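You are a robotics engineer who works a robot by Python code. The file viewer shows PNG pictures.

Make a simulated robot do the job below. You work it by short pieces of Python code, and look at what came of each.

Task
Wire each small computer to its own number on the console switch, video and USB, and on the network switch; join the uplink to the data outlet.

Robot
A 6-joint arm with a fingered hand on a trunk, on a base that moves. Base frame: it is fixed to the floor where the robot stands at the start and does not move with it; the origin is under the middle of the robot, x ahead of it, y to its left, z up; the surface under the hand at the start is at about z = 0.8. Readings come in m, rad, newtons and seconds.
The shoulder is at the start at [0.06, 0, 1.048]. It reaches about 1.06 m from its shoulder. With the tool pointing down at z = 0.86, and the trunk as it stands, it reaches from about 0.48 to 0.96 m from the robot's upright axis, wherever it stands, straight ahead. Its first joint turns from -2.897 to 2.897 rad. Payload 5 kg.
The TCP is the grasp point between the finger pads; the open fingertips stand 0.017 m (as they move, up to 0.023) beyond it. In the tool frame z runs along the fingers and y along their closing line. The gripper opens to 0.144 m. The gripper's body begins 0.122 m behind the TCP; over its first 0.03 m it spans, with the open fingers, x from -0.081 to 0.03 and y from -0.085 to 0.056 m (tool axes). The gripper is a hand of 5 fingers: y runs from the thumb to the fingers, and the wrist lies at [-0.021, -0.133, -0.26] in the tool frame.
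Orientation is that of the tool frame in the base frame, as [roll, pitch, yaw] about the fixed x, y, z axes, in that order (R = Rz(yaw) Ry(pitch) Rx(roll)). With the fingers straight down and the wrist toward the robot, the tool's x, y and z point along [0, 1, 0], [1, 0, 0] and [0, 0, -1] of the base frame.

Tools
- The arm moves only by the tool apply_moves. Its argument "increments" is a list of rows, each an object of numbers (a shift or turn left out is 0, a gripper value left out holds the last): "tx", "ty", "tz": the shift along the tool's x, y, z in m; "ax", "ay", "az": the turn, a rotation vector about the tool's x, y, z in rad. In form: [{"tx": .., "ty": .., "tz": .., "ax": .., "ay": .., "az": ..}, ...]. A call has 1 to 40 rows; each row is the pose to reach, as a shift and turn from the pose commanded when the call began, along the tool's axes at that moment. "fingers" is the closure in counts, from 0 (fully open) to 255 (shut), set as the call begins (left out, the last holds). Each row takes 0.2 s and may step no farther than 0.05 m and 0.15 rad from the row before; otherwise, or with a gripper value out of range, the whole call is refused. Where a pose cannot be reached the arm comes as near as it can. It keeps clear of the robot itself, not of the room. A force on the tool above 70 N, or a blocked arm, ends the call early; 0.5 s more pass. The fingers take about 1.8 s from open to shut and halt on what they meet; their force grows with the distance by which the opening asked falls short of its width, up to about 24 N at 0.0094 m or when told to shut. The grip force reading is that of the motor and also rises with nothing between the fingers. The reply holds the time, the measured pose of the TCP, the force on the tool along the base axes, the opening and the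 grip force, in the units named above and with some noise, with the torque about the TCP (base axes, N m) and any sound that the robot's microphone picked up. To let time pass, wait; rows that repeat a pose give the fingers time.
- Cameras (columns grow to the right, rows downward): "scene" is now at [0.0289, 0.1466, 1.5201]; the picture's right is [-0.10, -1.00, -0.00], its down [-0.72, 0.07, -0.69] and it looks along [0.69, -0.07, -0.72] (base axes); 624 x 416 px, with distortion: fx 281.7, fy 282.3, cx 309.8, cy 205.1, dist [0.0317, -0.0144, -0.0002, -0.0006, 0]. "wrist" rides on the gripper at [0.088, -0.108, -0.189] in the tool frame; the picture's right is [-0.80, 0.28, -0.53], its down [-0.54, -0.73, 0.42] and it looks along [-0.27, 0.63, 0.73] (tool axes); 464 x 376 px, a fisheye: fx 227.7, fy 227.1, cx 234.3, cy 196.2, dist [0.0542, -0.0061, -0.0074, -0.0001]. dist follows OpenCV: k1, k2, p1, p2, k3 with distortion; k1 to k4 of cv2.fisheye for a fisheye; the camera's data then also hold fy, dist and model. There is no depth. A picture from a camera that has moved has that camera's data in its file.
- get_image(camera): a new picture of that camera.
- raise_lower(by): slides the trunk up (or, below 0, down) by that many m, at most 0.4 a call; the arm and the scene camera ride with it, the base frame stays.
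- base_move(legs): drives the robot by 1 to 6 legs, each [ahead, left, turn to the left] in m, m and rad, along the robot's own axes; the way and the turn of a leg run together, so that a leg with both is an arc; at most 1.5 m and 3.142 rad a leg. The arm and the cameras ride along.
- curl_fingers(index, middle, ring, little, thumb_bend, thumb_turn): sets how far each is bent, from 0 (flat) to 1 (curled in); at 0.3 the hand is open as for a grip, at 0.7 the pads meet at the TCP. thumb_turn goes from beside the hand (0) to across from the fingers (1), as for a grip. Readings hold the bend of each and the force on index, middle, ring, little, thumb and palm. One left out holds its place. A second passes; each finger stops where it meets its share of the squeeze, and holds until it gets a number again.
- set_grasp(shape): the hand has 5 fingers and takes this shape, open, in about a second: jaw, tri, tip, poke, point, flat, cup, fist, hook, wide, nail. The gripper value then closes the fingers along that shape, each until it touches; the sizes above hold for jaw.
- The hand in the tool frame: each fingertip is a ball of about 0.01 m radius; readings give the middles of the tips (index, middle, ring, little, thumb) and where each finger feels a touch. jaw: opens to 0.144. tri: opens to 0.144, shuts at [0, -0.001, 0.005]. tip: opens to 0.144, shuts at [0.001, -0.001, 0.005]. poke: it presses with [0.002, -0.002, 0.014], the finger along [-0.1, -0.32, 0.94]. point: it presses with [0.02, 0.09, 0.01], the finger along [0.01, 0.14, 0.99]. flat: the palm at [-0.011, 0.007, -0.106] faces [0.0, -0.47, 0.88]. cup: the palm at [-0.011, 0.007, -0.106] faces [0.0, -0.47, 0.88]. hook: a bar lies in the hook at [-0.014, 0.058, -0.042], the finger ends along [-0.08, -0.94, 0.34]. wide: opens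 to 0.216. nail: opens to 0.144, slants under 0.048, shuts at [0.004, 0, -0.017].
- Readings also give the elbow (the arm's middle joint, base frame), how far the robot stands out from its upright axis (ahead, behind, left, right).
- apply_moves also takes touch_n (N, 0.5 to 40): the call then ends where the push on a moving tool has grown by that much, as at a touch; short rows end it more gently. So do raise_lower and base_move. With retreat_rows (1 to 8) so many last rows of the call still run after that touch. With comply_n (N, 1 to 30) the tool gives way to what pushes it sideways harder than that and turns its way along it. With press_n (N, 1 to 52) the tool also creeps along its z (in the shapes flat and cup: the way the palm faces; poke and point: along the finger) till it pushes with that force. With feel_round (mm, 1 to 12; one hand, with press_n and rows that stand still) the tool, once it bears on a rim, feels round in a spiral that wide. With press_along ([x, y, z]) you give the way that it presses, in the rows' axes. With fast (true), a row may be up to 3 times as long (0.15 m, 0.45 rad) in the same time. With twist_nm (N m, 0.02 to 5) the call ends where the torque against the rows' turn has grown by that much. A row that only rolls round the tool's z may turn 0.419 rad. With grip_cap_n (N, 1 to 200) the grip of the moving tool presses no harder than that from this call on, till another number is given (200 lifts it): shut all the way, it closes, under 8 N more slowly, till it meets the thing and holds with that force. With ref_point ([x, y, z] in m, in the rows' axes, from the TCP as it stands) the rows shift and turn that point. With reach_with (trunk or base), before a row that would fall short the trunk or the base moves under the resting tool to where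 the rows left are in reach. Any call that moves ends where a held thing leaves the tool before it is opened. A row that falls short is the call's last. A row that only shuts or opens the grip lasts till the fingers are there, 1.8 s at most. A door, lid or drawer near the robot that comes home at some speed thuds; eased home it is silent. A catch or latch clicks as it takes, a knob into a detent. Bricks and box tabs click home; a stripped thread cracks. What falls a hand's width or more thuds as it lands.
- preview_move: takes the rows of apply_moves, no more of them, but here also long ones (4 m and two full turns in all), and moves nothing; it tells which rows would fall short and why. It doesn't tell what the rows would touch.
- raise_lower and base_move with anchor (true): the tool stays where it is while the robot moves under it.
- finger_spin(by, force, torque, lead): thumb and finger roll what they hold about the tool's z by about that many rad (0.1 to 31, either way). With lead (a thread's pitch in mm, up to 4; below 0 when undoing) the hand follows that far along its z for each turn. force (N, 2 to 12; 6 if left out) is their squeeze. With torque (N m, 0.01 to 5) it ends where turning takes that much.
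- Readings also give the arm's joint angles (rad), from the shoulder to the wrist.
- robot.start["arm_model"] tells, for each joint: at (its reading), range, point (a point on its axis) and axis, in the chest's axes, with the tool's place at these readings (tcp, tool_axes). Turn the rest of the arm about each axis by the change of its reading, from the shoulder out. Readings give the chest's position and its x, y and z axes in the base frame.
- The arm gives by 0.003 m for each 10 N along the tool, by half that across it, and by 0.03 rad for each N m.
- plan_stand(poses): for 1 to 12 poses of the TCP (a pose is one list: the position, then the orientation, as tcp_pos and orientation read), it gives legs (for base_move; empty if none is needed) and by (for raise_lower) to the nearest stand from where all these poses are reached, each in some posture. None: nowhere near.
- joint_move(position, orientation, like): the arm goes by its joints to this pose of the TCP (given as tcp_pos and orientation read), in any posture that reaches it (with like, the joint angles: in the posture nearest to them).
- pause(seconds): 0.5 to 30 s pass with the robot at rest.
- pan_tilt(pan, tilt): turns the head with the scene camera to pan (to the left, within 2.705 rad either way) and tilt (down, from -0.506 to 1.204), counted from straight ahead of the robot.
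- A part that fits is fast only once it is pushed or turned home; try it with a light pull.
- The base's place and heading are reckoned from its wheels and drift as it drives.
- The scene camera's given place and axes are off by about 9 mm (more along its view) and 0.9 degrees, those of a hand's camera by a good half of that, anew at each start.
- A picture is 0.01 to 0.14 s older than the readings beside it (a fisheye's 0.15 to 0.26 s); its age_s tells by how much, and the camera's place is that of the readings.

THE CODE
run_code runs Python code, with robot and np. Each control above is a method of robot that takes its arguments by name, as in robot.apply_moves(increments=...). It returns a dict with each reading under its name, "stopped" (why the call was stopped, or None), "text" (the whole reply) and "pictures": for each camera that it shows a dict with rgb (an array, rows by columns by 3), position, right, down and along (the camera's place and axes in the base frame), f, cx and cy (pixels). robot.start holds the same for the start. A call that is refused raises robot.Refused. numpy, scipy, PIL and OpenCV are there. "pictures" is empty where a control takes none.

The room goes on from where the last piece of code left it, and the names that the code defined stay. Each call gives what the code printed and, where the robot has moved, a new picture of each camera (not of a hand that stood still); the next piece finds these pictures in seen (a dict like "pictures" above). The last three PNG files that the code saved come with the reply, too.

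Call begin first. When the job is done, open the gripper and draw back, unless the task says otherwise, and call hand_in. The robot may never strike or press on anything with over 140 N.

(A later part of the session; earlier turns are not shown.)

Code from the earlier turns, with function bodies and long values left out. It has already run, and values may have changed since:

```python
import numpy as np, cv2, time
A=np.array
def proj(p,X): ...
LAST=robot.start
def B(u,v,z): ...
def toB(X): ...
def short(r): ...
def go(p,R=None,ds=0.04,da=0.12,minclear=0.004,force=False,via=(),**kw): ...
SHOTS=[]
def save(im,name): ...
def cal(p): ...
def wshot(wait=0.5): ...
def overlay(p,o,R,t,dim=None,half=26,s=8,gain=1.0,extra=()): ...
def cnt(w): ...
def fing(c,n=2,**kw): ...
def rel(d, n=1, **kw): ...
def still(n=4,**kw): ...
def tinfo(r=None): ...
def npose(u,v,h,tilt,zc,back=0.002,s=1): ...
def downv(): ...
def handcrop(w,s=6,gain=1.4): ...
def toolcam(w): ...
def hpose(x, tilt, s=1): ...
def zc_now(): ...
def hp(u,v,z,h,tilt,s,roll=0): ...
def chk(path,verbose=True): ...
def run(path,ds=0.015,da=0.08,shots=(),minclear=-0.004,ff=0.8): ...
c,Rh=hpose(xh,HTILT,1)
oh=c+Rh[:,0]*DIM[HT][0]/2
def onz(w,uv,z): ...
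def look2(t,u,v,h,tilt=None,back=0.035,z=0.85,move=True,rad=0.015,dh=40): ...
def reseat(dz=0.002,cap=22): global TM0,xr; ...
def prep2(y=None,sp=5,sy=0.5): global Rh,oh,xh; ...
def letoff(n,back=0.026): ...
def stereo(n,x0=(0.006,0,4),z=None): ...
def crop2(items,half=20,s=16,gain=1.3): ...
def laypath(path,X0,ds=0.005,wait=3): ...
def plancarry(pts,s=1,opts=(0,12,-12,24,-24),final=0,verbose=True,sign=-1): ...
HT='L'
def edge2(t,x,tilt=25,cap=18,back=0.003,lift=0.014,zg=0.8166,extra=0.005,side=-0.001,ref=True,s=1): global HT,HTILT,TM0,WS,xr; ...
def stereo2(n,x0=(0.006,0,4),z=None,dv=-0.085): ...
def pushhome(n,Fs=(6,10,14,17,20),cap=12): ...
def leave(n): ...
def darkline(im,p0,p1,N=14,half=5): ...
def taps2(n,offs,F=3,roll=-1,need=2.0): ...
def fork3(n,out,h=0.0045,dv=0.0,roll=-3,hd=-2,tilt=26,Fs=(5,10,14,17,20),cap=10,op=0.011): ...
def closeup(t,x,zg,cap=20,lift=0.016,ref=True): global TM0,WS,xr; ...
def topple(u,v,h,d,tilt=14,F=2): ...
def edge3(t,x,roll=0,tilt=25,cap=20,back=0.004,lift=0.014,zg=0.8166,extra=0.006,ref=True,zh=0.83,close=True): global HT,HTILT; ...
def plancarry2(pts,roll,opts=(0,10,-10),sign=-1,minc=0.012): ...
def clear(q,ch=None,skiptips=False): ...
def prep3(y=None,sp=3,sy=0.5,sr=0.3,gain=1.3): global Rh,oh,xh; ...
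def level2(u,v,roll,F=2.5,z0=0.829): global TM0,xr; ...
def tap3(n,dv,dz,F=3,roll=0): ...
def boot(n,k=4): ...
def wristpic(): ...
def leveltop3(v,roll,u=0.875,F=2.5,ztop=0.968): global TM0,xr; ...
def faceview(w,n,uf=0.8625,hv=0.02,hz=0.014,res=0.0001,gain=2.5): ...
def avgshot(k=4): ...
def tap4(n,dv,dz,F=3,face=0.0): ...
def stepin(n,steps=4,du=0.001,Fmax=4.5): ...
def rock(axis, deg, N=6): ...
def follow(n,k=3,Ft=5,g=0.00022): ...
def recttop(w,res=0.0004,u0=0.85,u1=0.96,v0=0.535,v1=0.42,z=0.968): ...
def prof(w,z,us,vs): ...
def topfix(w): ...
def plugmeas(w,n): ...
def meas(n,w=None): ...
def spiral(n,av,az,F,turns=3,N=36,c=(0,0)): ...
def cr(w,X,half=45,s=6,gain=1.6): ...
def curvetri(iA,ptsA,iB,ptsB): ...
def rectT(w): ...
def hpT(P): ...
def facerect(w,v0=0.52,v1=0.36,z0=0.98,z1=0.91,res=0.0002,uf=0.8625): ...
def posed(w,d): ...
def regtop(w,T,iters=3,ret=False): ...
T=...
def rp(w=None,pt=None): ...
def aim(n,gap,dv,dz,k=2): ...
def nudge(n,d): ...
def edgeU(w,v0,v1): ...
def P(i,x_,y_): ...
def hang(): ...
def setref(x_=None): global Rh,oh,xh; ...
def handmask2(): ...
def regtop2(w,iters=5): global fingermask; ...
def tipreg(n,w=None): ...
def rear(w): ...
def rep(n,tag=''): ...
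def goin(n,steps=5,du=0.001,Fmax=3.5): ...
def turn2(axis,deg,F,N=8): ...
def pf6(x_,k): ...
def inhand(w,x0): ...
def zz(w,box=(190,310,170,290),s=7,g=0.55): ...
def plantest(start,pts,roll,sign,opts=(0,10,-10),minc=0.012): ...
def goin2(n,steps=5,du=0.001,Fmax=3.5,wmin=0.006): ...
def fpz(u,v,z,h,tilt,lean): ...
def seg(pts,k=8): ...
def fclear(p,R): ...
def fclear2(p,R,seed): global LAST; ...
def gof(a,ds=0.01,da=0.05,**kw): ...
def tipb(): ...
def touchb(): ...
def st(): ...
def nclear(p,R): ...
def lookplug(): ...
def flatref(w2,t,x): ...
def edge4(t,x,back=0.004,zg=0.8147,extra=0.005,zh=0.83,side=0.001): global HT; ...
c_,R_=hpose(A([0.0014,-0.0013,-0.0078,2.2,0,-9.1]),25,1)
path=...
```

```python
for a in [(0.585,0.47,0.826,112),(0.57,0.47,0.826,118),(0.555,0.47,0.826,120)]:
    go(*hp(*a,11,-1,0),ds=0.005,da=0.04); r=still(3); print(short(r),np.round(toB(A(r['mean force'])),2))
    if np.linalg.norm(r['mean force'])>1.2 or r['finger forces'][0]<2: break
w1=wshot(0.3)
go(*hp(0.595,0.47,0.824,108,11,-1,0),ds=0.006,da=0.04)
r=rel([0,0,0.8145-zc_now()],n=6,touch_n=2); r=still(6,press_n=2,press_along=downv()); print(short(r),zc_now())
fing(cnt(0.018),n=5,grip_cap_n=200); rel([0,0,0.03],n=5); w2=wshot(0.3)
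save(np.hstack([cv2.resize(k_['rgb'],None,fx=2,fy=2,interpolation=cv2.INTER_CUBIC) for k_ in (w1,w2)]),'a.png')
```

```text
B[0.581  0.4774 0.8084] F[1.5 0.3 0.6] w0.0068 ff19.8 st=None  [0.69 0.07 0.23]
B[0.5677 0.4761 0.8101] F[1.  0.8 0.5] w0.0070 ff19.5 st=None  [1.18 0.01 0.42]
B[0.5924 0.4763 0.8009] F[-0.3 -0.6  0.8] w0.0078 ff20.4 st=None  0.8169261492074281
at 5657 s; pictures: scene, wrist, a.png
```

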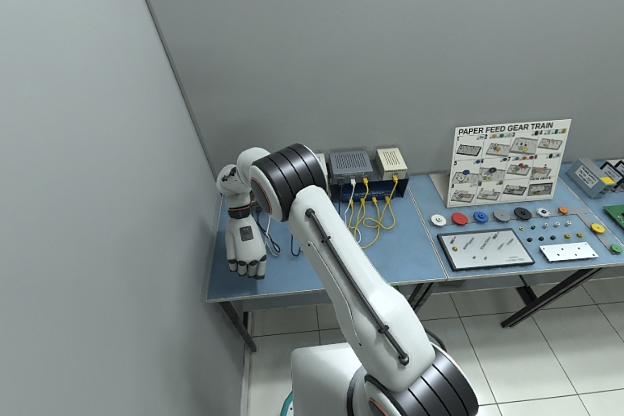

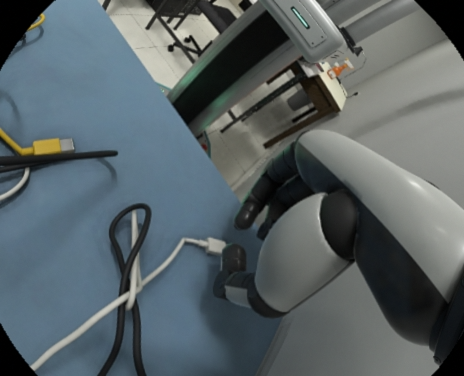

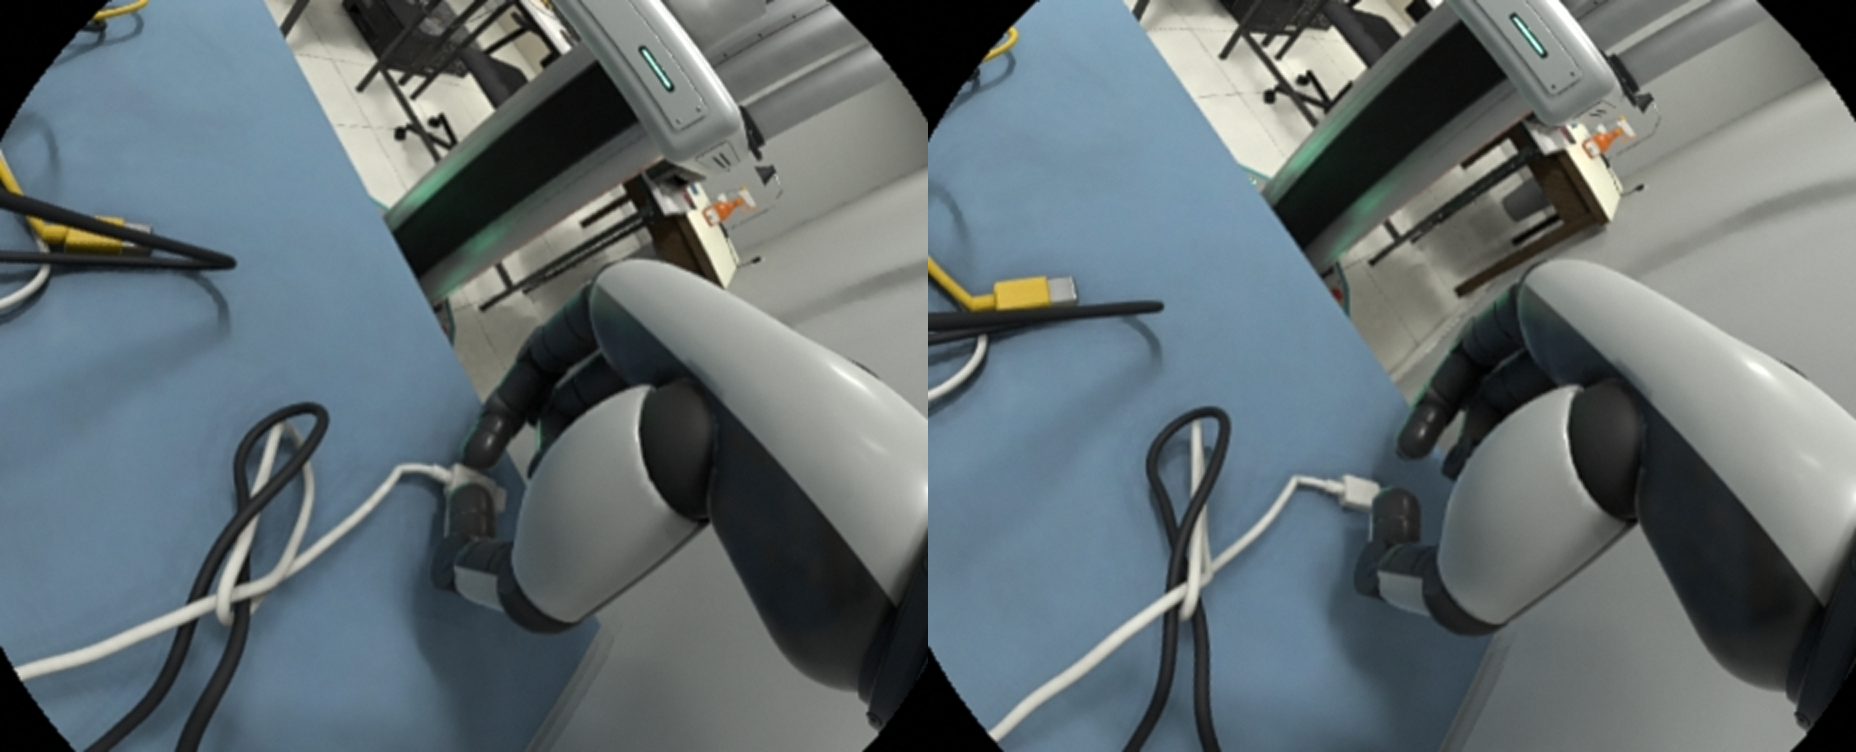

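```python
V=[]
go(*hp(0.585,0.47,0.87,108,11,-1,0)); V.append(avgshot(2))
go(*hp(0.62,0.54,0.90,70,11,-1,0)); V.append(avgshot(2))
go(*hp(0.66,0.53,0.90,20,11,-1,0)); V.append(avgshot(2))
go(*hp(0.64,0.46,0.93,0,0,-1,0)); go(*hp(0.66,0.37,0.92,150,15,1,0)); go(*hp(0.69,0.37,0.88,125,15,1,0)); V.append(avgshot(2))
ims=[]
for k_ in V:
    c=proj(k_,B(0.69,0.45,0.83)[None])[0];print(c);c=np.clip(c,[80,80],[464-80,376-80]).astype(int)
    ims.append(cv2.resize((k_['rgb'][c[1]-80:c[1]+80,c[0]-80:c[0]+80]*1.3).clip(0,255).astype(np.uint8),None,fx=5,fy=5,interpolation=cv2.INTER_CUBIC))
save(np.vstack([np.hstack(ims[:2]),np.hstack(ims[2:])]),'a.png')
```

```text
[130.2977 306.5895]
[109.993  300.2422]
[168.2096 317.7446]
[186.1027 199.8049]
at 5669 s; pictures: scene, wrist, a.png
```

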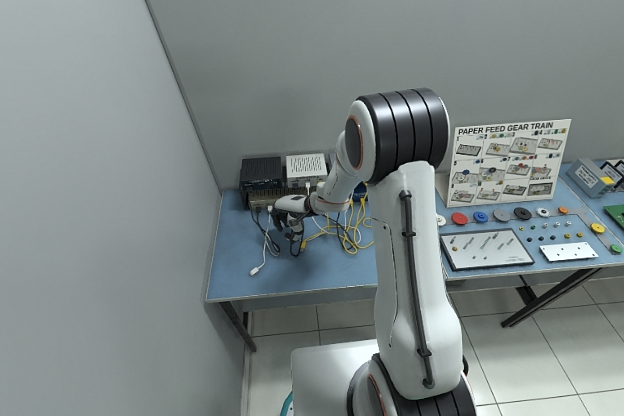

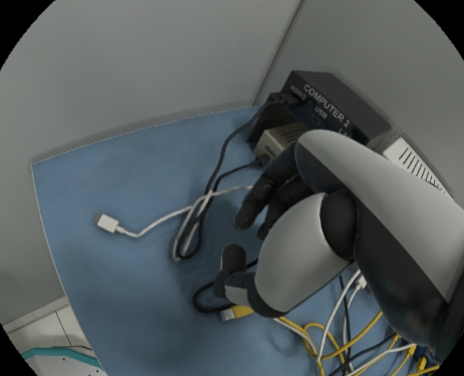

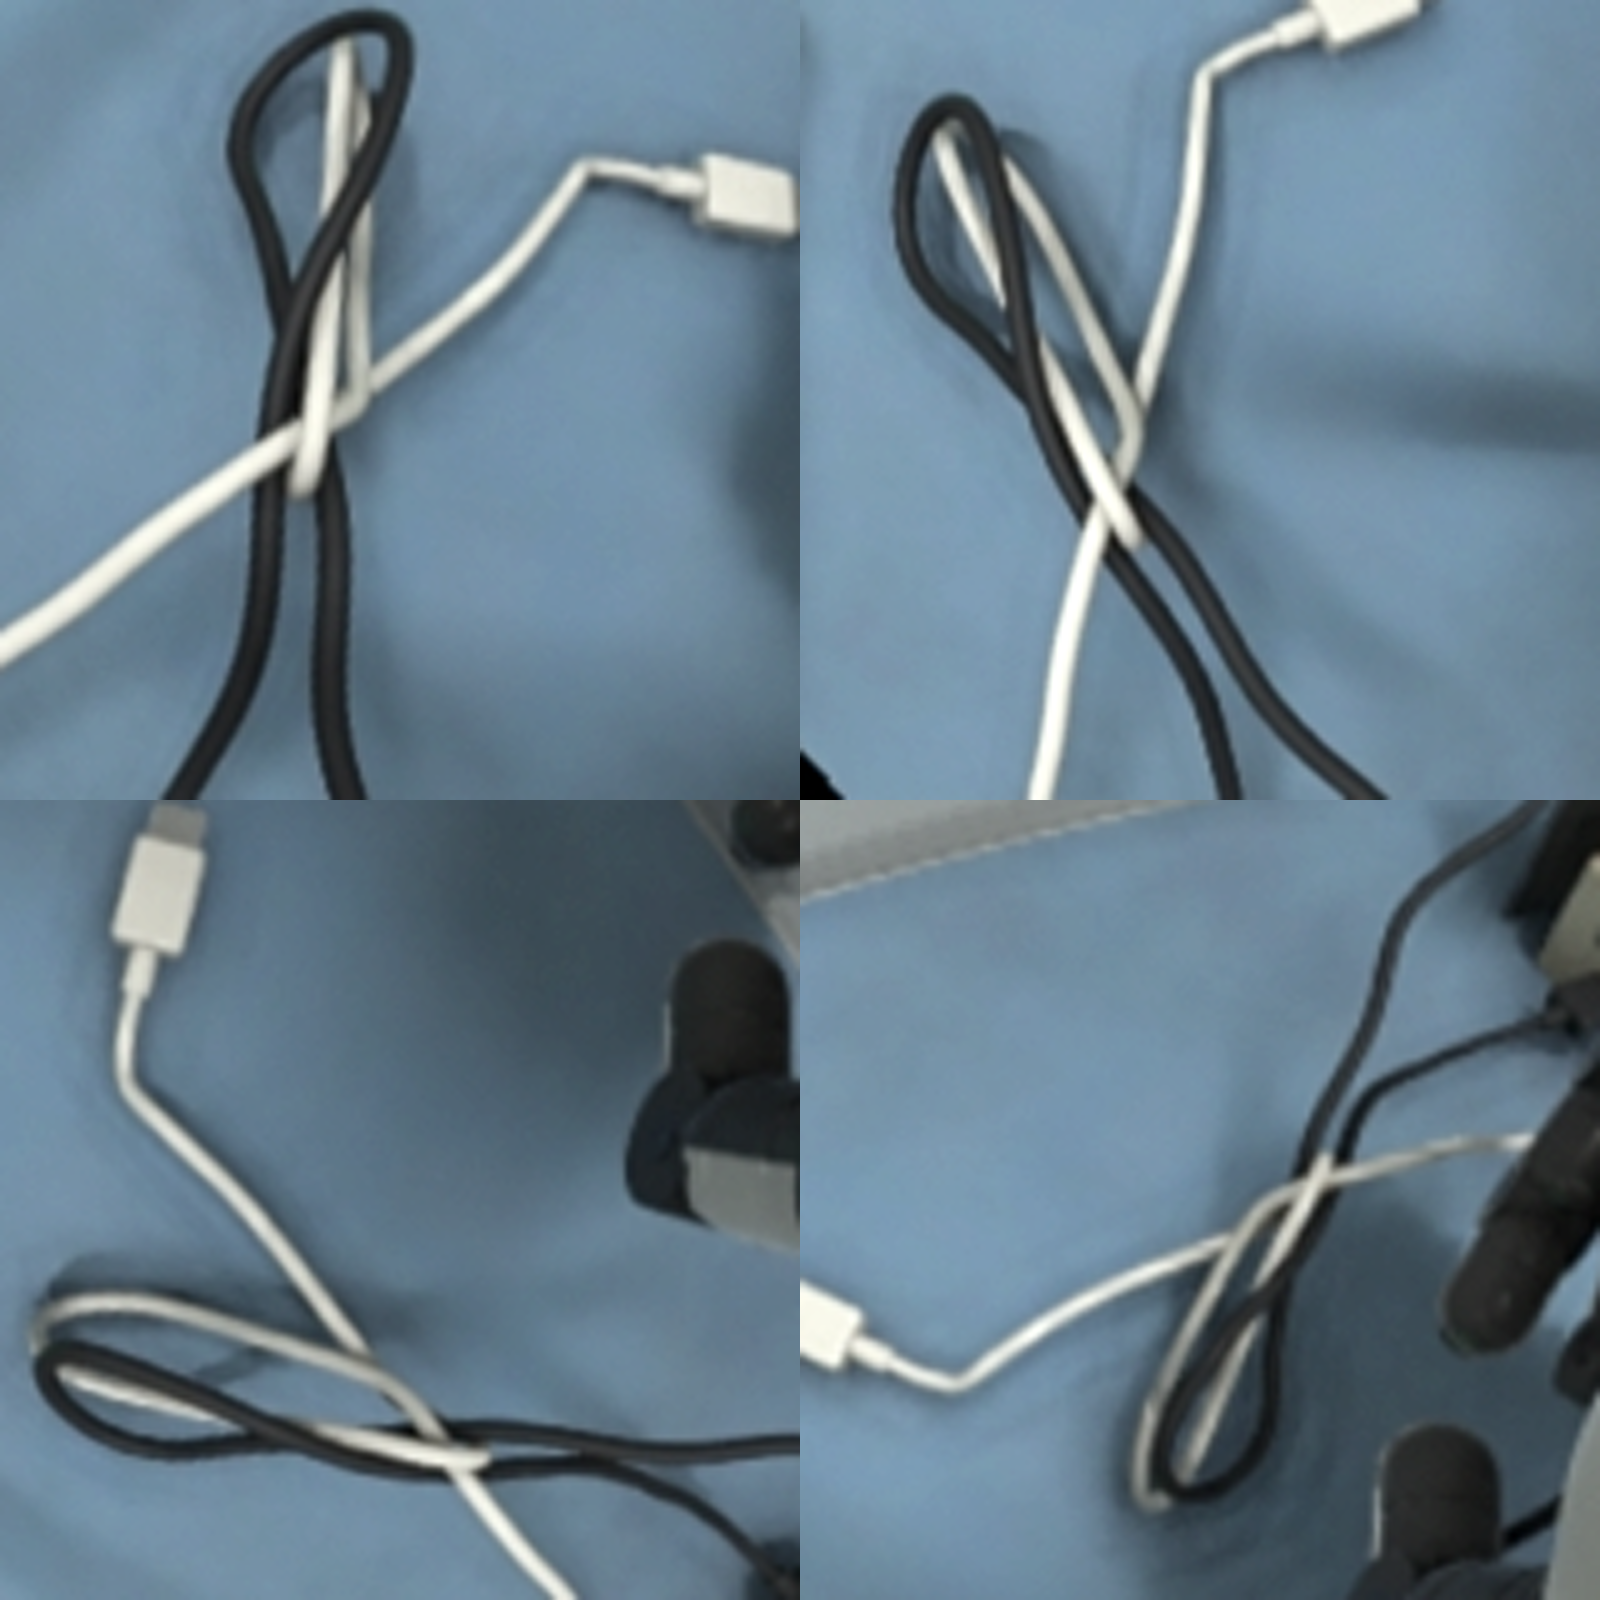

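```python
HS=1;HTILT=25
x,im0,w=look2('U',0.597,0.468,125,move=False,rad=0.02)
rel([0,0,0.03],n=2); go(*hp(0.615,0.44,0.91,x[2],25,1,0)); go(*npose(x[0],x[1],x[2],25,0.862,back=0.03),fingers=cnt(0.036),grip_cap_n=200,ds=0.015)
x,im,w=look2('U',x[0],x[1],x[2],move=False); save(np.hstack([im0,im]),'a.png'); print(short(LAST))
```

```text
plug [  0.5952   0.4746 129.5456] coarse [  0.596   0.475 125.   ] 0.91
plug [  0.5949   0.4744 129.9776] coarse [  0.595   0.475 125.546] 0.87
B[0.6107 0.4536 0.8467] F[ 0.3 -0.1 -0.4] w0.0323 ff0.0 st=None
at 5673 s; pictures: scene, wrist, a.png
```

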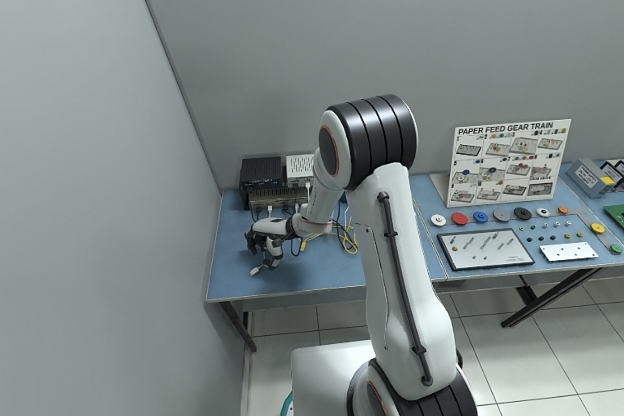

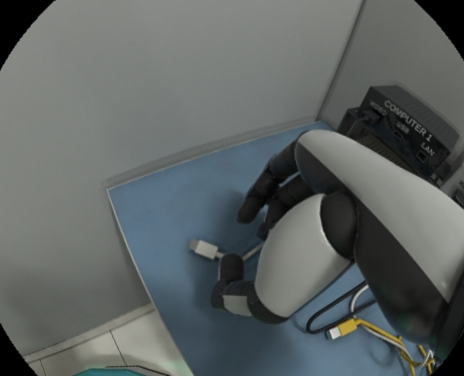

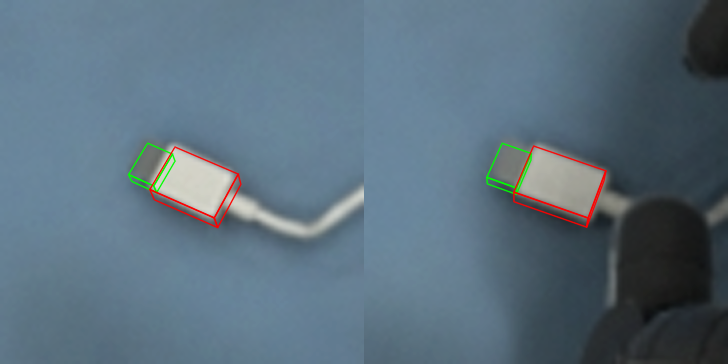

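```python
im=edge3('U',x,roll=5,tilt=25,back=0.006,extra=0.005,zg=0.8138,lift=0.008); save(im,'a.png')
for i in range(2): r=still(5); print(LAST['width'],LAST['finger_force'],tinfo())
```

```text
down zc 0.8137 0.0212 [0.4, 0.04, 1.71] ff[0.6, 0.0, 0.0, 0.1, 0.0, 0.0] tipI[0.0041, 0.0211, -0.0154] tipT[0.0022, -0.0225, -0.018] touchI[-0.0043, 0.0256, -0.0085] touchTNone
zc 0.8137 ff[0.6, 0.0, 0.0, 0.1, 0.0, 0.0] tipI[0.0041, 0.0211, -0.0154] tipT[0.0022, -0.0225, -0.018] touchI[-0.0043, 0.0256, -0.0085] touchTNone
shut zc 0.8132 B[0.5946 0.4741 0.7964] F[ 0.3 -0.1  2.3] w0.0078 ff19.5 st=None  ff[17.8, 0.0, 0.0, 0.0, 18.2, 0.0] tipI[0.0044, 0.014, -0.0153] tipT[0.0027, -0.0168, -0.0178] touchI[-0.0014, 0.0072, -0.007] touchT[-0.0019, -0.0086, -0.0078]
up B[0.5965 0.4739 0.805 ] F[0.6 0.2 0.5] w0.0068 ff9.0 st=None  ff[8.2, 0.0, 0.0, 0.1, 8.7, 0.0] tipI[0.0048, 0.014, -0.0146] tipT[0.0027, -0.0168, -0.0159] touchI[-0.0003, 0.0068, -0.0073] touchT[0.0006, -0.0093, -0.0078]
flatref [ 0.0045 -0.0017 -0.0067  4.8642 -0.7354 -5.2583] [  0.5932   0.4729 134.8798]
0.0068 9.0 ff[8.2, 0.0, 0.1, 0.0, 8.8, 0.0] tipI[0.0048, 0.014, -0.0146] tipT[0.0027, -0.0168, -0.0159] touchI[0.0003, 0.0069, -0.0076] touchT[0.0013, -0.009, -0.0083]
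0.0068 9.1 ff[8.1, 0.0, 0.0, 0.0, 8.8, 0.0] tipI[0.0048, 0.014, -0.0146] tipT[0.0027, -0.0168, -0.0159] touchI[0.0003, 0.0072, -0.0072] touchT[0.001, -0.0089, -0.0085]
at 5688 s; pictures: scene, wrist, a.png
```

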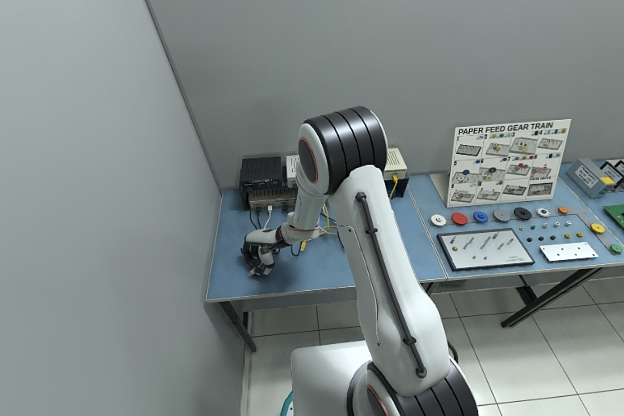

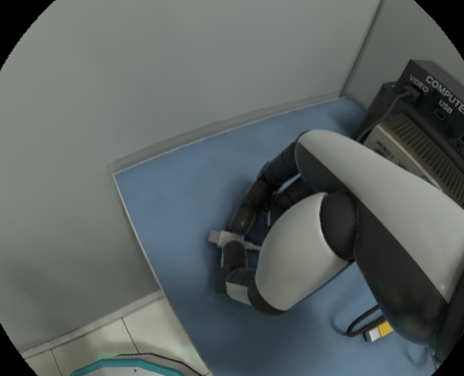

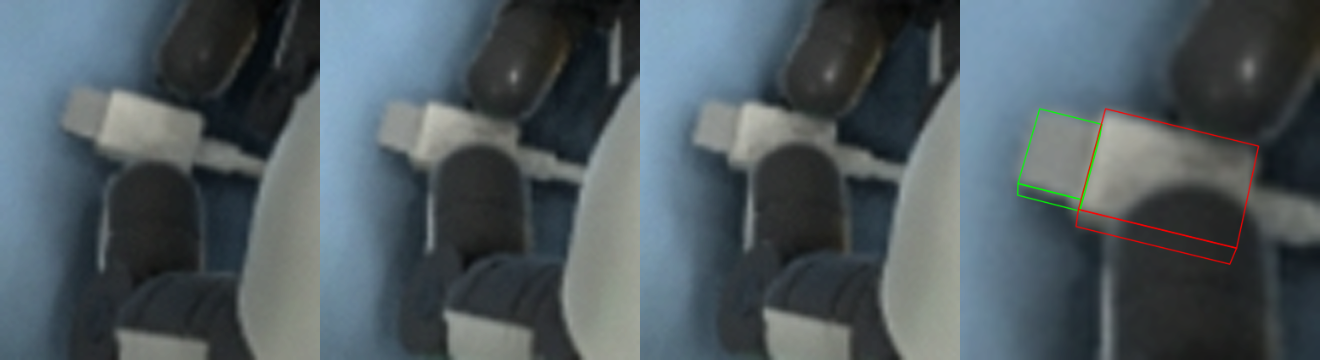

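```python
r=still(5,fingers=255,grip_cap_n=14); print(LAST['width'],LAST['finger_force'],tinfo())
r=still(5,fingers=254,grip_cap_n=20); print(LAST['width'],LAST['finger_force'],tinfo())
print([l for l in r['text'].split('\n') if 'squeez' in l or 'grip' in l])
r=still(5,fingers=255,grip_cap_n=200); print(LAST['width'],LAST['finger_force'],tinfo())
save(np.hstack([handcrop(WS[1],4),handcrop(WS[2],4),handcrop(wshot(0.3),4)]),'a.png')
```

```text
0.0072 6.4 ff[7.4, 0.0, 0.1, 0.0, 7.9, 0.0] tipI[0.004, 0.0135, -0.0148] tipT[0.0027, -0.0168, -0.0159] touchI[-0.0009, 0.0065, -0.0068] touchT[-0.0028, -0.009, -0.0078]
0.0068 8.5 ff[8.2, 0.1, 0.0, 0.0, 8.5, 0.1] tipI[0.0051, 0.0142, -0.0149] tipT[0.0027, -0.0168, -0.0159] touchI[-0.0004, 0.0074, -0.0069] touchT[0.001, -0.0088, -0.0078]
[]
0.0067 10.9 ff[10.5, 0.0, 0.0, 0.1, 11.0, 0.0] tipI[0.0038, 0.0147, -0.0145] tipT[0.0027, -0.0168, -0.0159] touchI[-0.0016, 0.007, -0.0068] touchT[-0.0017, -0.009, -0.0068]
at 5692 s; pictures: scene, wrist, a.png
```

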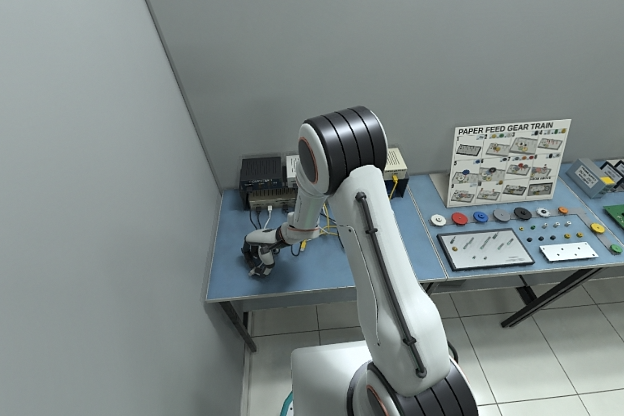

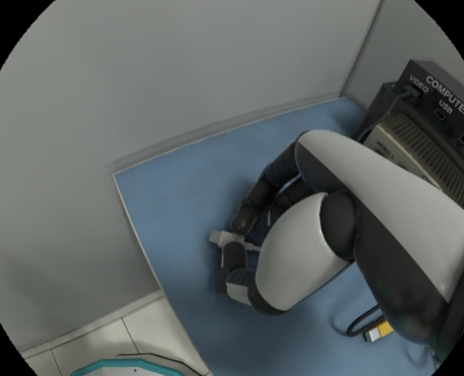

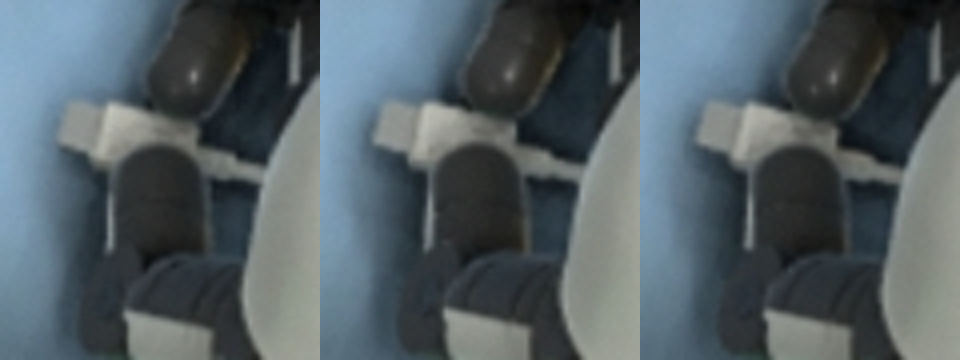

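```python
rel([0,0,0.8145-zc_now()],n=4,touch_n=2); r=still(3); print('zc %.4f'%zc_now(),r['mean force'])
fing(cnt(0.018),n=5,grip_cap_n=200); r=still(2); print(short(r),tinfo())
w=wshot(0.3); xr_,im0=flatref(w,'U',x)
save(np.hstack([handcrop(w,4),cv2.resize(im0,(360,360))]),'a.png')
```

```text
zc 0.8143 [0.4, -0.23, 0.53]
B[0.5959 0.473  0.7974] F[-1.2 -0.5  0.2] w0.0189 ff0.1 st=None  ff[0.0, 0.0, 0.0, 0.0, 0.1, 0.0] tipI[0.004, 0.0192, -0.0156] tipT[0.003, -0.0204, -0.0181] touchINone touchTNone
flatref [ 0.004   0.0005 -0.0058 11.0858 -1.2993 -5.1986] [  0.5961   0.4749 141.0363]
at 5697 s; pictures: scene, wrist, a.png
```

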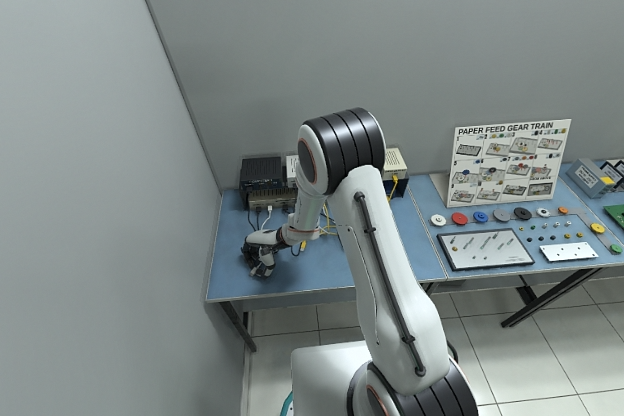

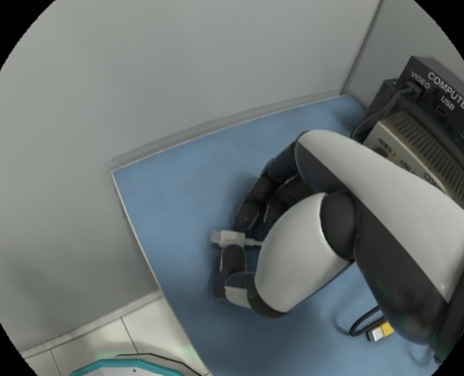

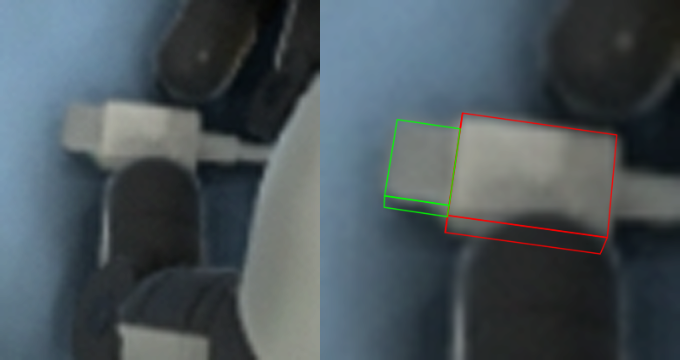

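```python
x=A([0.5961,0.4745,140.0]); rel([0,0,0.012],n=3)
im=edge3('U',x,roll=5,tilt=25,back=0.005,extra=0.005,zg=0.8142,close=False)
w0=wshot(0.3); xr_,im0=flatref(w0,'U',x)
r=still(14,fingers=255,grip_cap_n=6); print('shut',zc_now(),short(r),tinfo()); WREF=wshot(0.3); xr,im1=flatref(WREF,'U',x)
r=rel([0,0,0.006],n=6); r=still(3); print('up',short(r),tinfo()); ims=[handcrop(w0,4),handcrop(WREF,4),handcrop(wshot(0.3),4)]
for cap in (10,15,20):
    r=still(4,fingers=255,grip_cap_n=cap); print(cap,LAST['width'],LAST['finger_force'],tinfo())
WUP=wshot(0.3); save(np.hstack(ims+[handcrop(WUP,4),cv2.resize(im1,(360,360))]),'a.png')
```

```text
down zc 0.8200 0.021 [-0.4, 0.06, 1.06] ff[0.1, 0.0, 0.0, 0.0, 0.0, 0.0] tipI[0.0034, 0.0212, -0.0169] tipT[0.0028, -0.0224, -0.0184] touchINone touchTNone
not closed
flatref [ 0.004  -0.004   0.0007 15.2856 -1.4455 -4.7022] [  0.5901   0.4725 155.5369]
shut 0.8199148561385864 B[0.5961 0.4735 0.8031] F[0.2 0.9 0.2] w0.0003 ff6.1 st=None  ff[0.0, 0.0, 0.0, 0.1, 0.1, 0.0] tipI[0.0043, 0.0071, -0.0144] tipT[0.0024, -0.0084, -0.0168] touchINone touchTNone
flatref [ -0.0041  -0.0011  -0.0035 -18.7524   1.4317  -4.7157] [  0.599    0.469  121.3868]
up B[0.5966 0.4737 0.8106] F[-0.1 -1.1 -0.3] w0.0003 ff6.0 st=None  ff[0.0, 0.0, 0.0, 0.1, 0.0, 0.1] tipI[0.0043, 0.0071, -0.0144] tipT[0.0024, -0.0084, -0.0168] touchINone touchTNone
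10 0.0003 10.6 ff[0.0, 0.0, 0.0, 0.0, 0.1, 0.1] tipI[0.0068, 0.0082, -0.015] tipT[0.0024, -0.0084, -0.0168] touchINone touchTNone
15 0.0003 14.7 ff[0.0, 0.0, 0.0, 0.0, 0.0, 0.0] tipI[0.0083, 0.0059, -0.015] tipT[0.003, -0.008, -0.0174] touchINone touchTNone
20 0.0003 20.6 ff[0.1, 0.1, 0.0, 0.1, 0.0, 0.0] tipI[0.0049, 0.0064, -0.0148] tipT[0.0015, -0.009, -0.018] touchINone touchTNone
at 5719 s; pictures: scene, wrist, a.png
```

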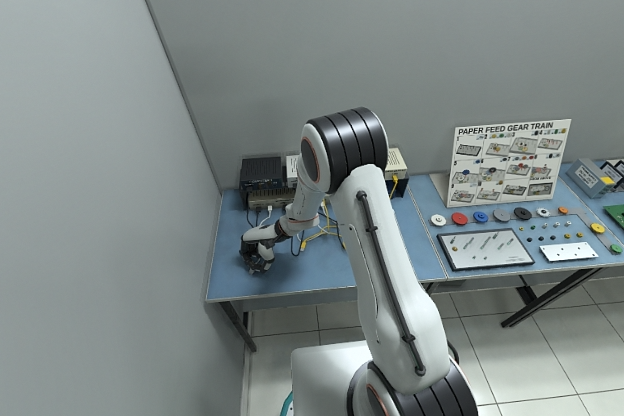

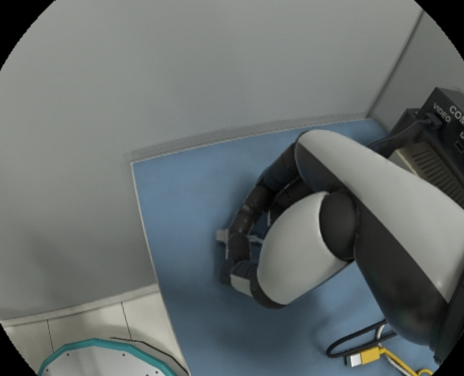

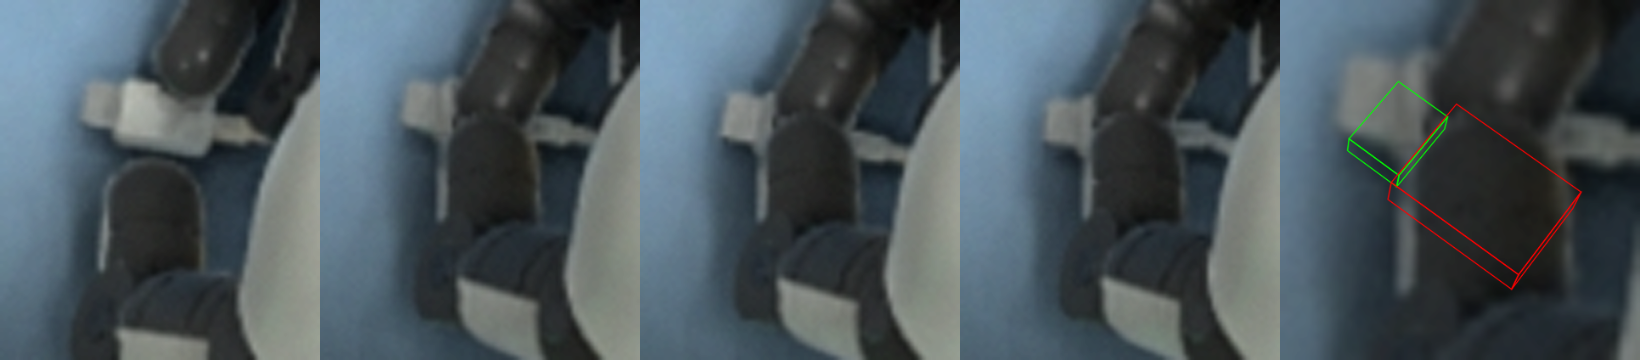

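```python
rel([0,0,0.012],n=3); go(*npose(0.598,0.474,142,25,0.855,back=0.03),fingers=cnt(0.036),grip_cap_n=200,ds=0.015); still(3)
x,im0,w=look2('U',0.60,0.477,145,move=False)
im=edge3('U',x,roll=5,tilt=25,back=0.005,extra=0.006,zg=0.8142,close=False)
w0=wshot(0.3); xr_,im1=flatref(w0,'U',x); save(np.hstack([cv2.resize(im0,(360,360)),handcrop(w0,4),cv2.resize(im1,(360,360))]),'a.png')
```

```text
plug [  0.6068   0.4817 166.9878] coarse [  0.607   0.482 165.   ] 0.9
down zc 0.8143 0.0221 [0.5, -0.12, 1.63] ff[0.1, 0.1, 0.0, 0.0, 0.0, 0.1] tipI[0.0041, 0.0223, -0.0157] tipT[0.0031, -0.0234, -0.0176] touchINone touchTNone
not closed
flatref [ 0.0033  0.0011 -0.0067 -3.4305  0.6154 -4.8775] [  0.6069   0.4824 163.6473]
at 5731 s; pictures: scene, wrist, a.png
```

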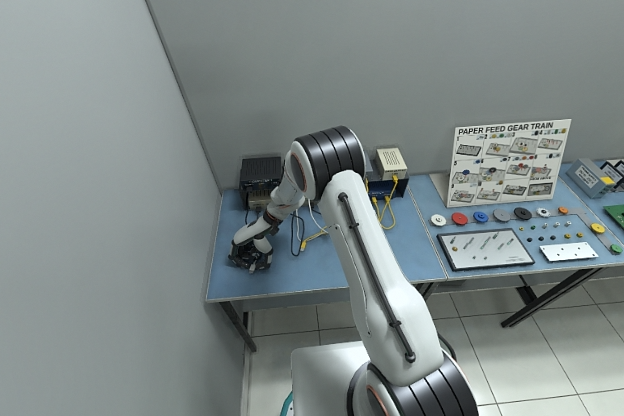

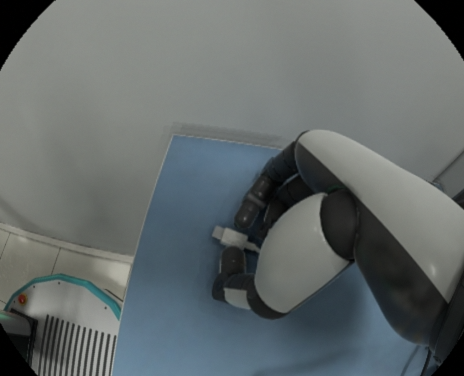

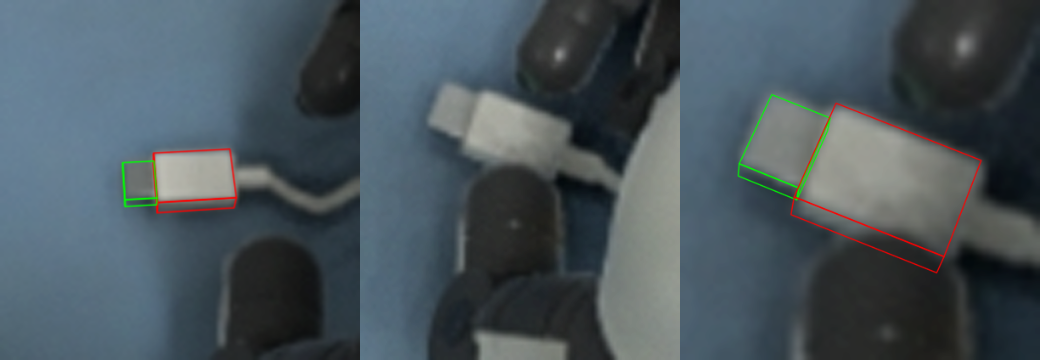

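```python
r=still(14,fingers=255,grip_cap_n=6); print('shut',zc_now(),short(r),tinfo()); WREF=wshot(0.3); xr,im1=flatref(WREF,'U',x)
r=rel([0,0,0.006],n=6); r=still(3); print('up',short(r),tinfo()); ims=[handcrop(WREF,4),handcrop(wshot(0.3),4)]
for cap in (10,15,20):
    r=still(4,fingers=255,grip_cap_n=cap); print(cap,LAST['width'],LAST['finger_force'],tinfo())
WUP=wshot(0.3); save(np.hstack(ims+[handcrop(WUP,4),cv2.resize(im1,(360,360))]),'a.png')
```

```text
shut 0.8146477025444605 B[0.6065 0.4816 0.7978] F[1.1 0.1 3.2] w0.0080 ff6.4 st=None  ff[5.8, 0.0, 0.0, 0.0, 5.7, 0.0] tipI[0.0048, 0.0131, -0.015] tipT[0.0026, -0.0178, -0.0183] touchI[0.0002, 0.0056, -0.0078] touchT[-0.001, -0.0103, -0.0082]
flatref [ 0.003  -0.0017 -0.0063 -2.2202  0.4867 -4.8967] [  0.6066   0.4796 164.8678]
up B[0.6083 0.4826 0.8023] F[-0.3 -1.  -0.1] w0.0083 ff2.4 st=None  ff[3.1, 0.0, 0.1, 0.0, 3.4, 0.0] tipI[0.0035, 0.0126, -0.0157] tipT[0.0032, -0.0179, -0.017] touchI[-0.0001, 0.0063, -0.0081] touchT[-0.0029, -0.01, -0.0074]
10 0.008 5.0 ff[4.7, 0.0, 0.1, 0.1, 5.0, 0.0] tipI[0.0054, 0.0128, -0.0148] tipT[0.0032, -0.0179, -0.017] touchI[-0.0009, 0.0056, -0.0074] touchT[-0.0019, -0.01, -0.0087]
15 0.0075 6.4 ff[6.5, 0.1, 0.1, 0.0, 6.9, 0.0] tipI[0.0054, 0.0128, -0.0148] tipT[0.0032, -0.0179, -0.017] touchI[-0.0009, 0.0065, -0.0073] touchT[-0.0013, -0.0101, -0.0069]
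20 0.0067 9.2 ff[8.3, 0.1, 0.0, 0.1, 8.5, 0.1] tipI[0.0042, 0.0135, -0.0145] tipT[0.0032, -0.0179, -0.017] touchI[-0.0007, 0.0056, -0.0068] touchT[-0.0016, -0.0108, -0.0067]
at 5741 s; pictures: scene, wrist, a.png
```

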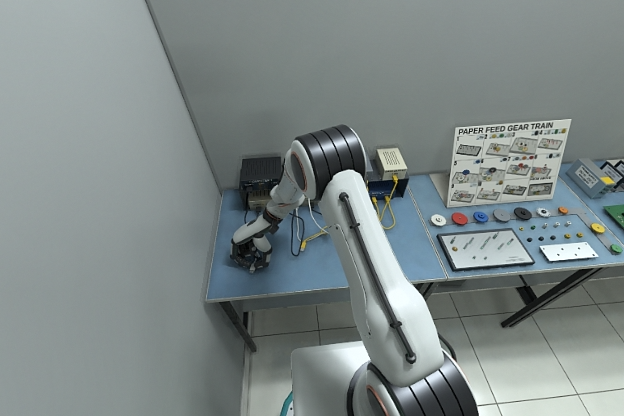

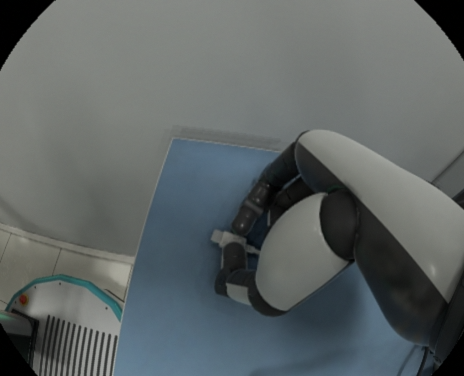

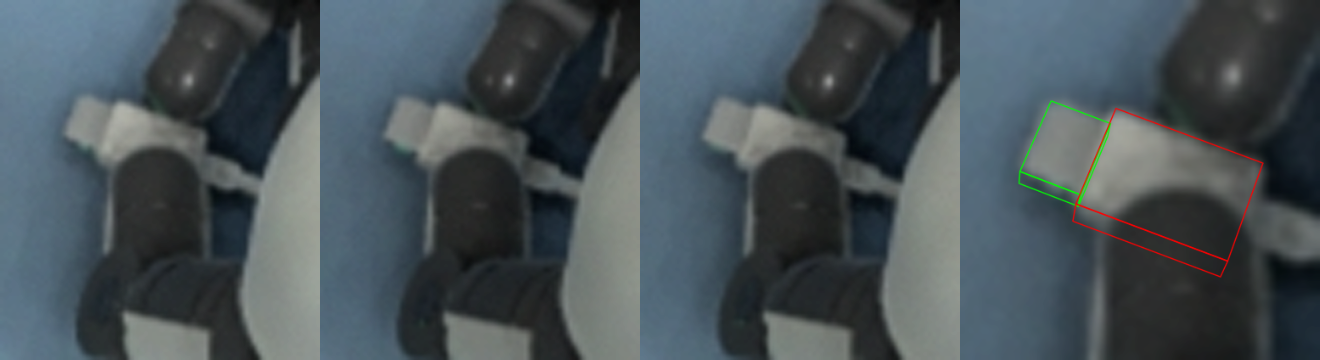

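```python
rel([0,0,0.8153-zc_now()],n=4,touch_n=2); r=still(3); print('zc %.4f'%zc_now(),r['mean force'])
fing(cnt(0.015),n=5,grip_cap_n=200); r=still(3); print('zc %.4f'%np.mean([ (still(1),zc_now())[1] for i in range(4)]),short(r),r['mean force'],tinfo())
w0=wshot(0.3); xr_,im0=flatref(w0,'U',x); save(np.hstack([handcrop(w0,4),cv2.resize(im0,(360,360))]),'a.png')
```

```text
zc 0.8165 [0.39, 0.21, 0.44]
zc 0.8166 B[0.6077 0.4811 0.7998] F[-0.2  0.1  0.6] w0.0162 ff0.1 st=None  [-0.31, 0.08, 0.58] ff[0.0, 0.1, 0.0, 0.0, 0.0, 0.0] tipI[0.0048, 0.0184, -0.0168] tipT[0.0027, -0.0197, -0.0178] touchINone touchTNone
flatref [ 0.0025  0.0007 -0.0044 -6.0709  0.7589 -4.8108] [  0.6073   0.4823 161.0147]
at 5748 s; pictures: scene, wrist, a.png
```

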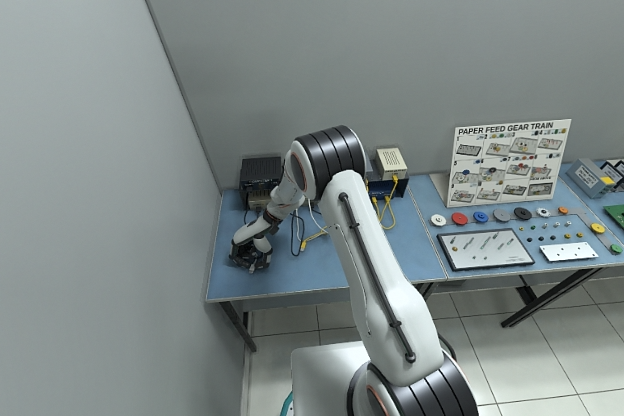

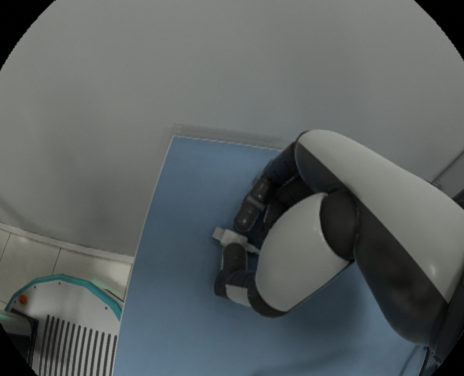

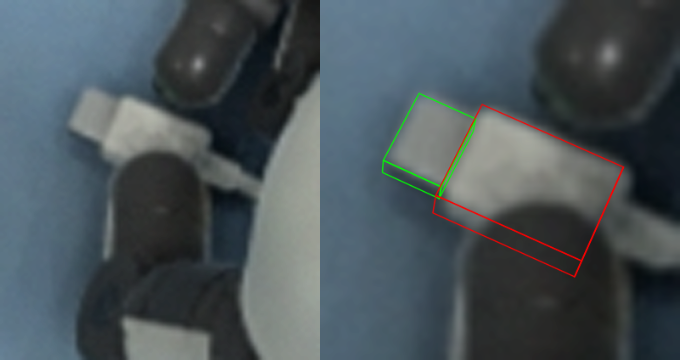

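```python
rel([0,0,-0.001],n=2); r=still(3); print(zc_now(),r['mean force'])
r=still(10,fingers=255,grip_cap_n=20); print('shut',zc_now(),short(r),r['mean force'],tinfo()); WREF=wshot(0.3); xr,im1=flatref(WREF,'U',x)
r=rel([0,0,0.006],n=4); r=still(3); print('up',short(r),tinfo())
def bite(k=5):
    v=[]
    for i in range(k):
        still(1);v.append([LAST['touch'][0],LAST['touch'][4]])
    v=np.mean(v,0);c,R=hpose(xr,HTILT,HS);return np.round((v-c)@R*1000,1)
print(bite(),LAST['width'],LAST['finger_force'])
WUP=wshot(0.3); save(np.hstack([handcrop(WREF,4),handcrop(WUP,4),cv2.resize(im1,(360,360))]),'a.png')
```

```text
0.8156438365595846 [-0.25, 0.23, 0.59]
shut 0.8158462500648951 B[0.6081 0.4807 0.799 ] F[-0.3  0.1  2.7] w0.0079 ff19.6 st=None  [-0.08, 0.28, 1.42] ff[17.9, 0.0, 0.1, 0.0, 17.6, 0.1] tipI[0.0039, 0.0153, -0.0145] tipT[0.0026, -0.0161, -0.0174] touchI[-0.0016, 0.0078, -0.0062] touchT[-0.0029, -0.0077, -0.0068]
flatref [ 0.0028 -0.0001 -0.005  -3.1606  0.5507 -4.8814] [  0.6076   0.4813 163.9566]
up B[0.606  0.4795 0.8032] F[ 0.1 -0.2  0. ] w0.0075 ff19.7 st=None  ff[17.3, 0.0, 0.1, 0.1, 17.3, 0.0] tipI[0.0039, 0.0153, -0.0145] tipT[0.0026, -0.0161, -0.0174] touchI[-0.0021, 0.0077, -0.0073] touchT[-0.0027, -0.0083, -0.0076]
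[[-5.  -8.4 -0.6]
 [-6.7  7.9  0. ]] 0.0075 19.9
at 5756 s; pictures: scene, wrist, a.png
```

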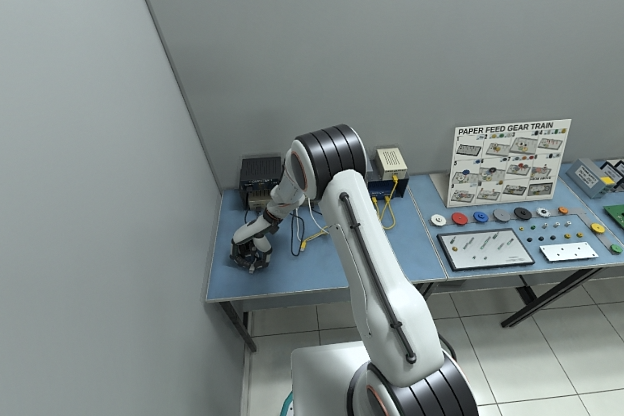

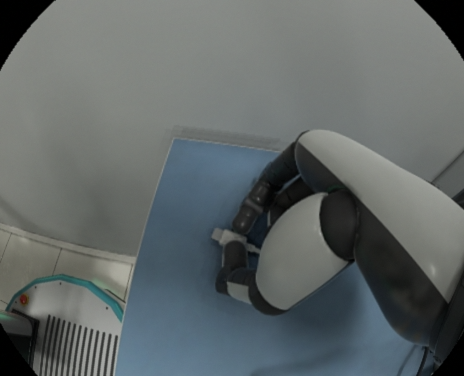

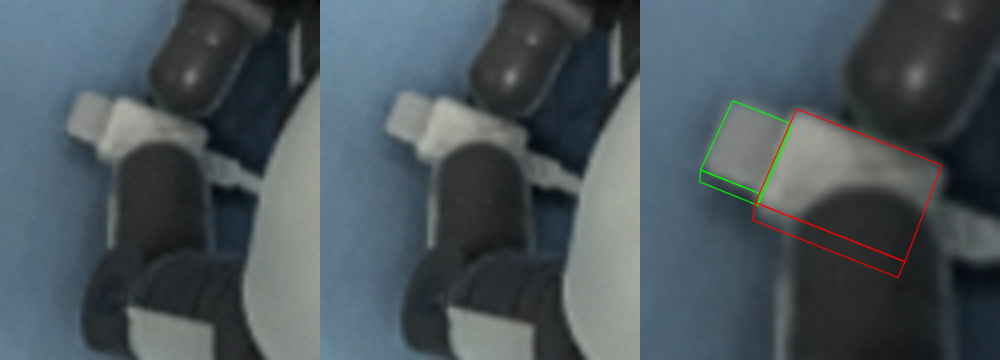

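```python
setref(xr); XR0=xr.copy()
pts=[(0.62,0.475,0.85,160),(0.65,0.465,0.875,135),(0.67,0.455,0.89,105),(0.685,0.44,0.90,75),(0.70,0.43,0.905,45),(0.735,0.43,0.915,15),(0.765,0.435,0.925,3)]
path=plancarry2(pts,5,sign=-1)
if path and chk(path): run(path,ds=0.008,da=0.05,shots=(3,6))
w=wshot(0.3); save(np.hstack([overlay(toolcam(k_),oh,Rh,HT,gain=1.2,half=26,s=9) for k_ in (WREF,WUP,w)]),'b.png'); print(bite(3))
```

```text
plan 0.9 [-0.67  0.76  0.    1.6   2.64 -1.21  0.1 ]
True [-0.67  0.76  0.    1.6   2.64 -1.21  0.1 ] (0.03621542452153453, 'lwall', 10) 0.28 every row is in reach

0 B[0.6181 0.4768 0.8341] F[0.2 0.1 0.1] w0.0075 ff20.3 st=None  17.2 []
1 B[0.6458 0.4661 0.8589] F[-0.3  0.3  0. ] w0.0075 ff19.7 st=None  17.2 []
2 B[0.667  0.4586 0.8737] F[-0.1  0.8 -0.3] w0.0074 ff19.9 st=None  17.2 []
3 B[0.6844 0.4464 0.8825] F[-0.7  0.   0. ] w0.0074 ff19.9 st=None  17.1 []
4 B[0.7015 0.4323 0.8876] F[ 0.1  0.  -0.3] w0.0074 ff20.7 st=None  17.0 []
5 B[0.7386 0.4326 0.8986] F[-0.8 -0.4 -0.2] w0.0074 ff20.0 st=None  17.0 []
6 B[0.7706 0.4362 0.908 ] F[0.3 0.5 0.4] w0.0074 ff19.7 st=None  17.0 []
[[-5.3 -8.5 -1. ]
 [-6.6  7.4  0. ]]
at 5774 s; pictures: scene, wrist, a.png, b.png
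```

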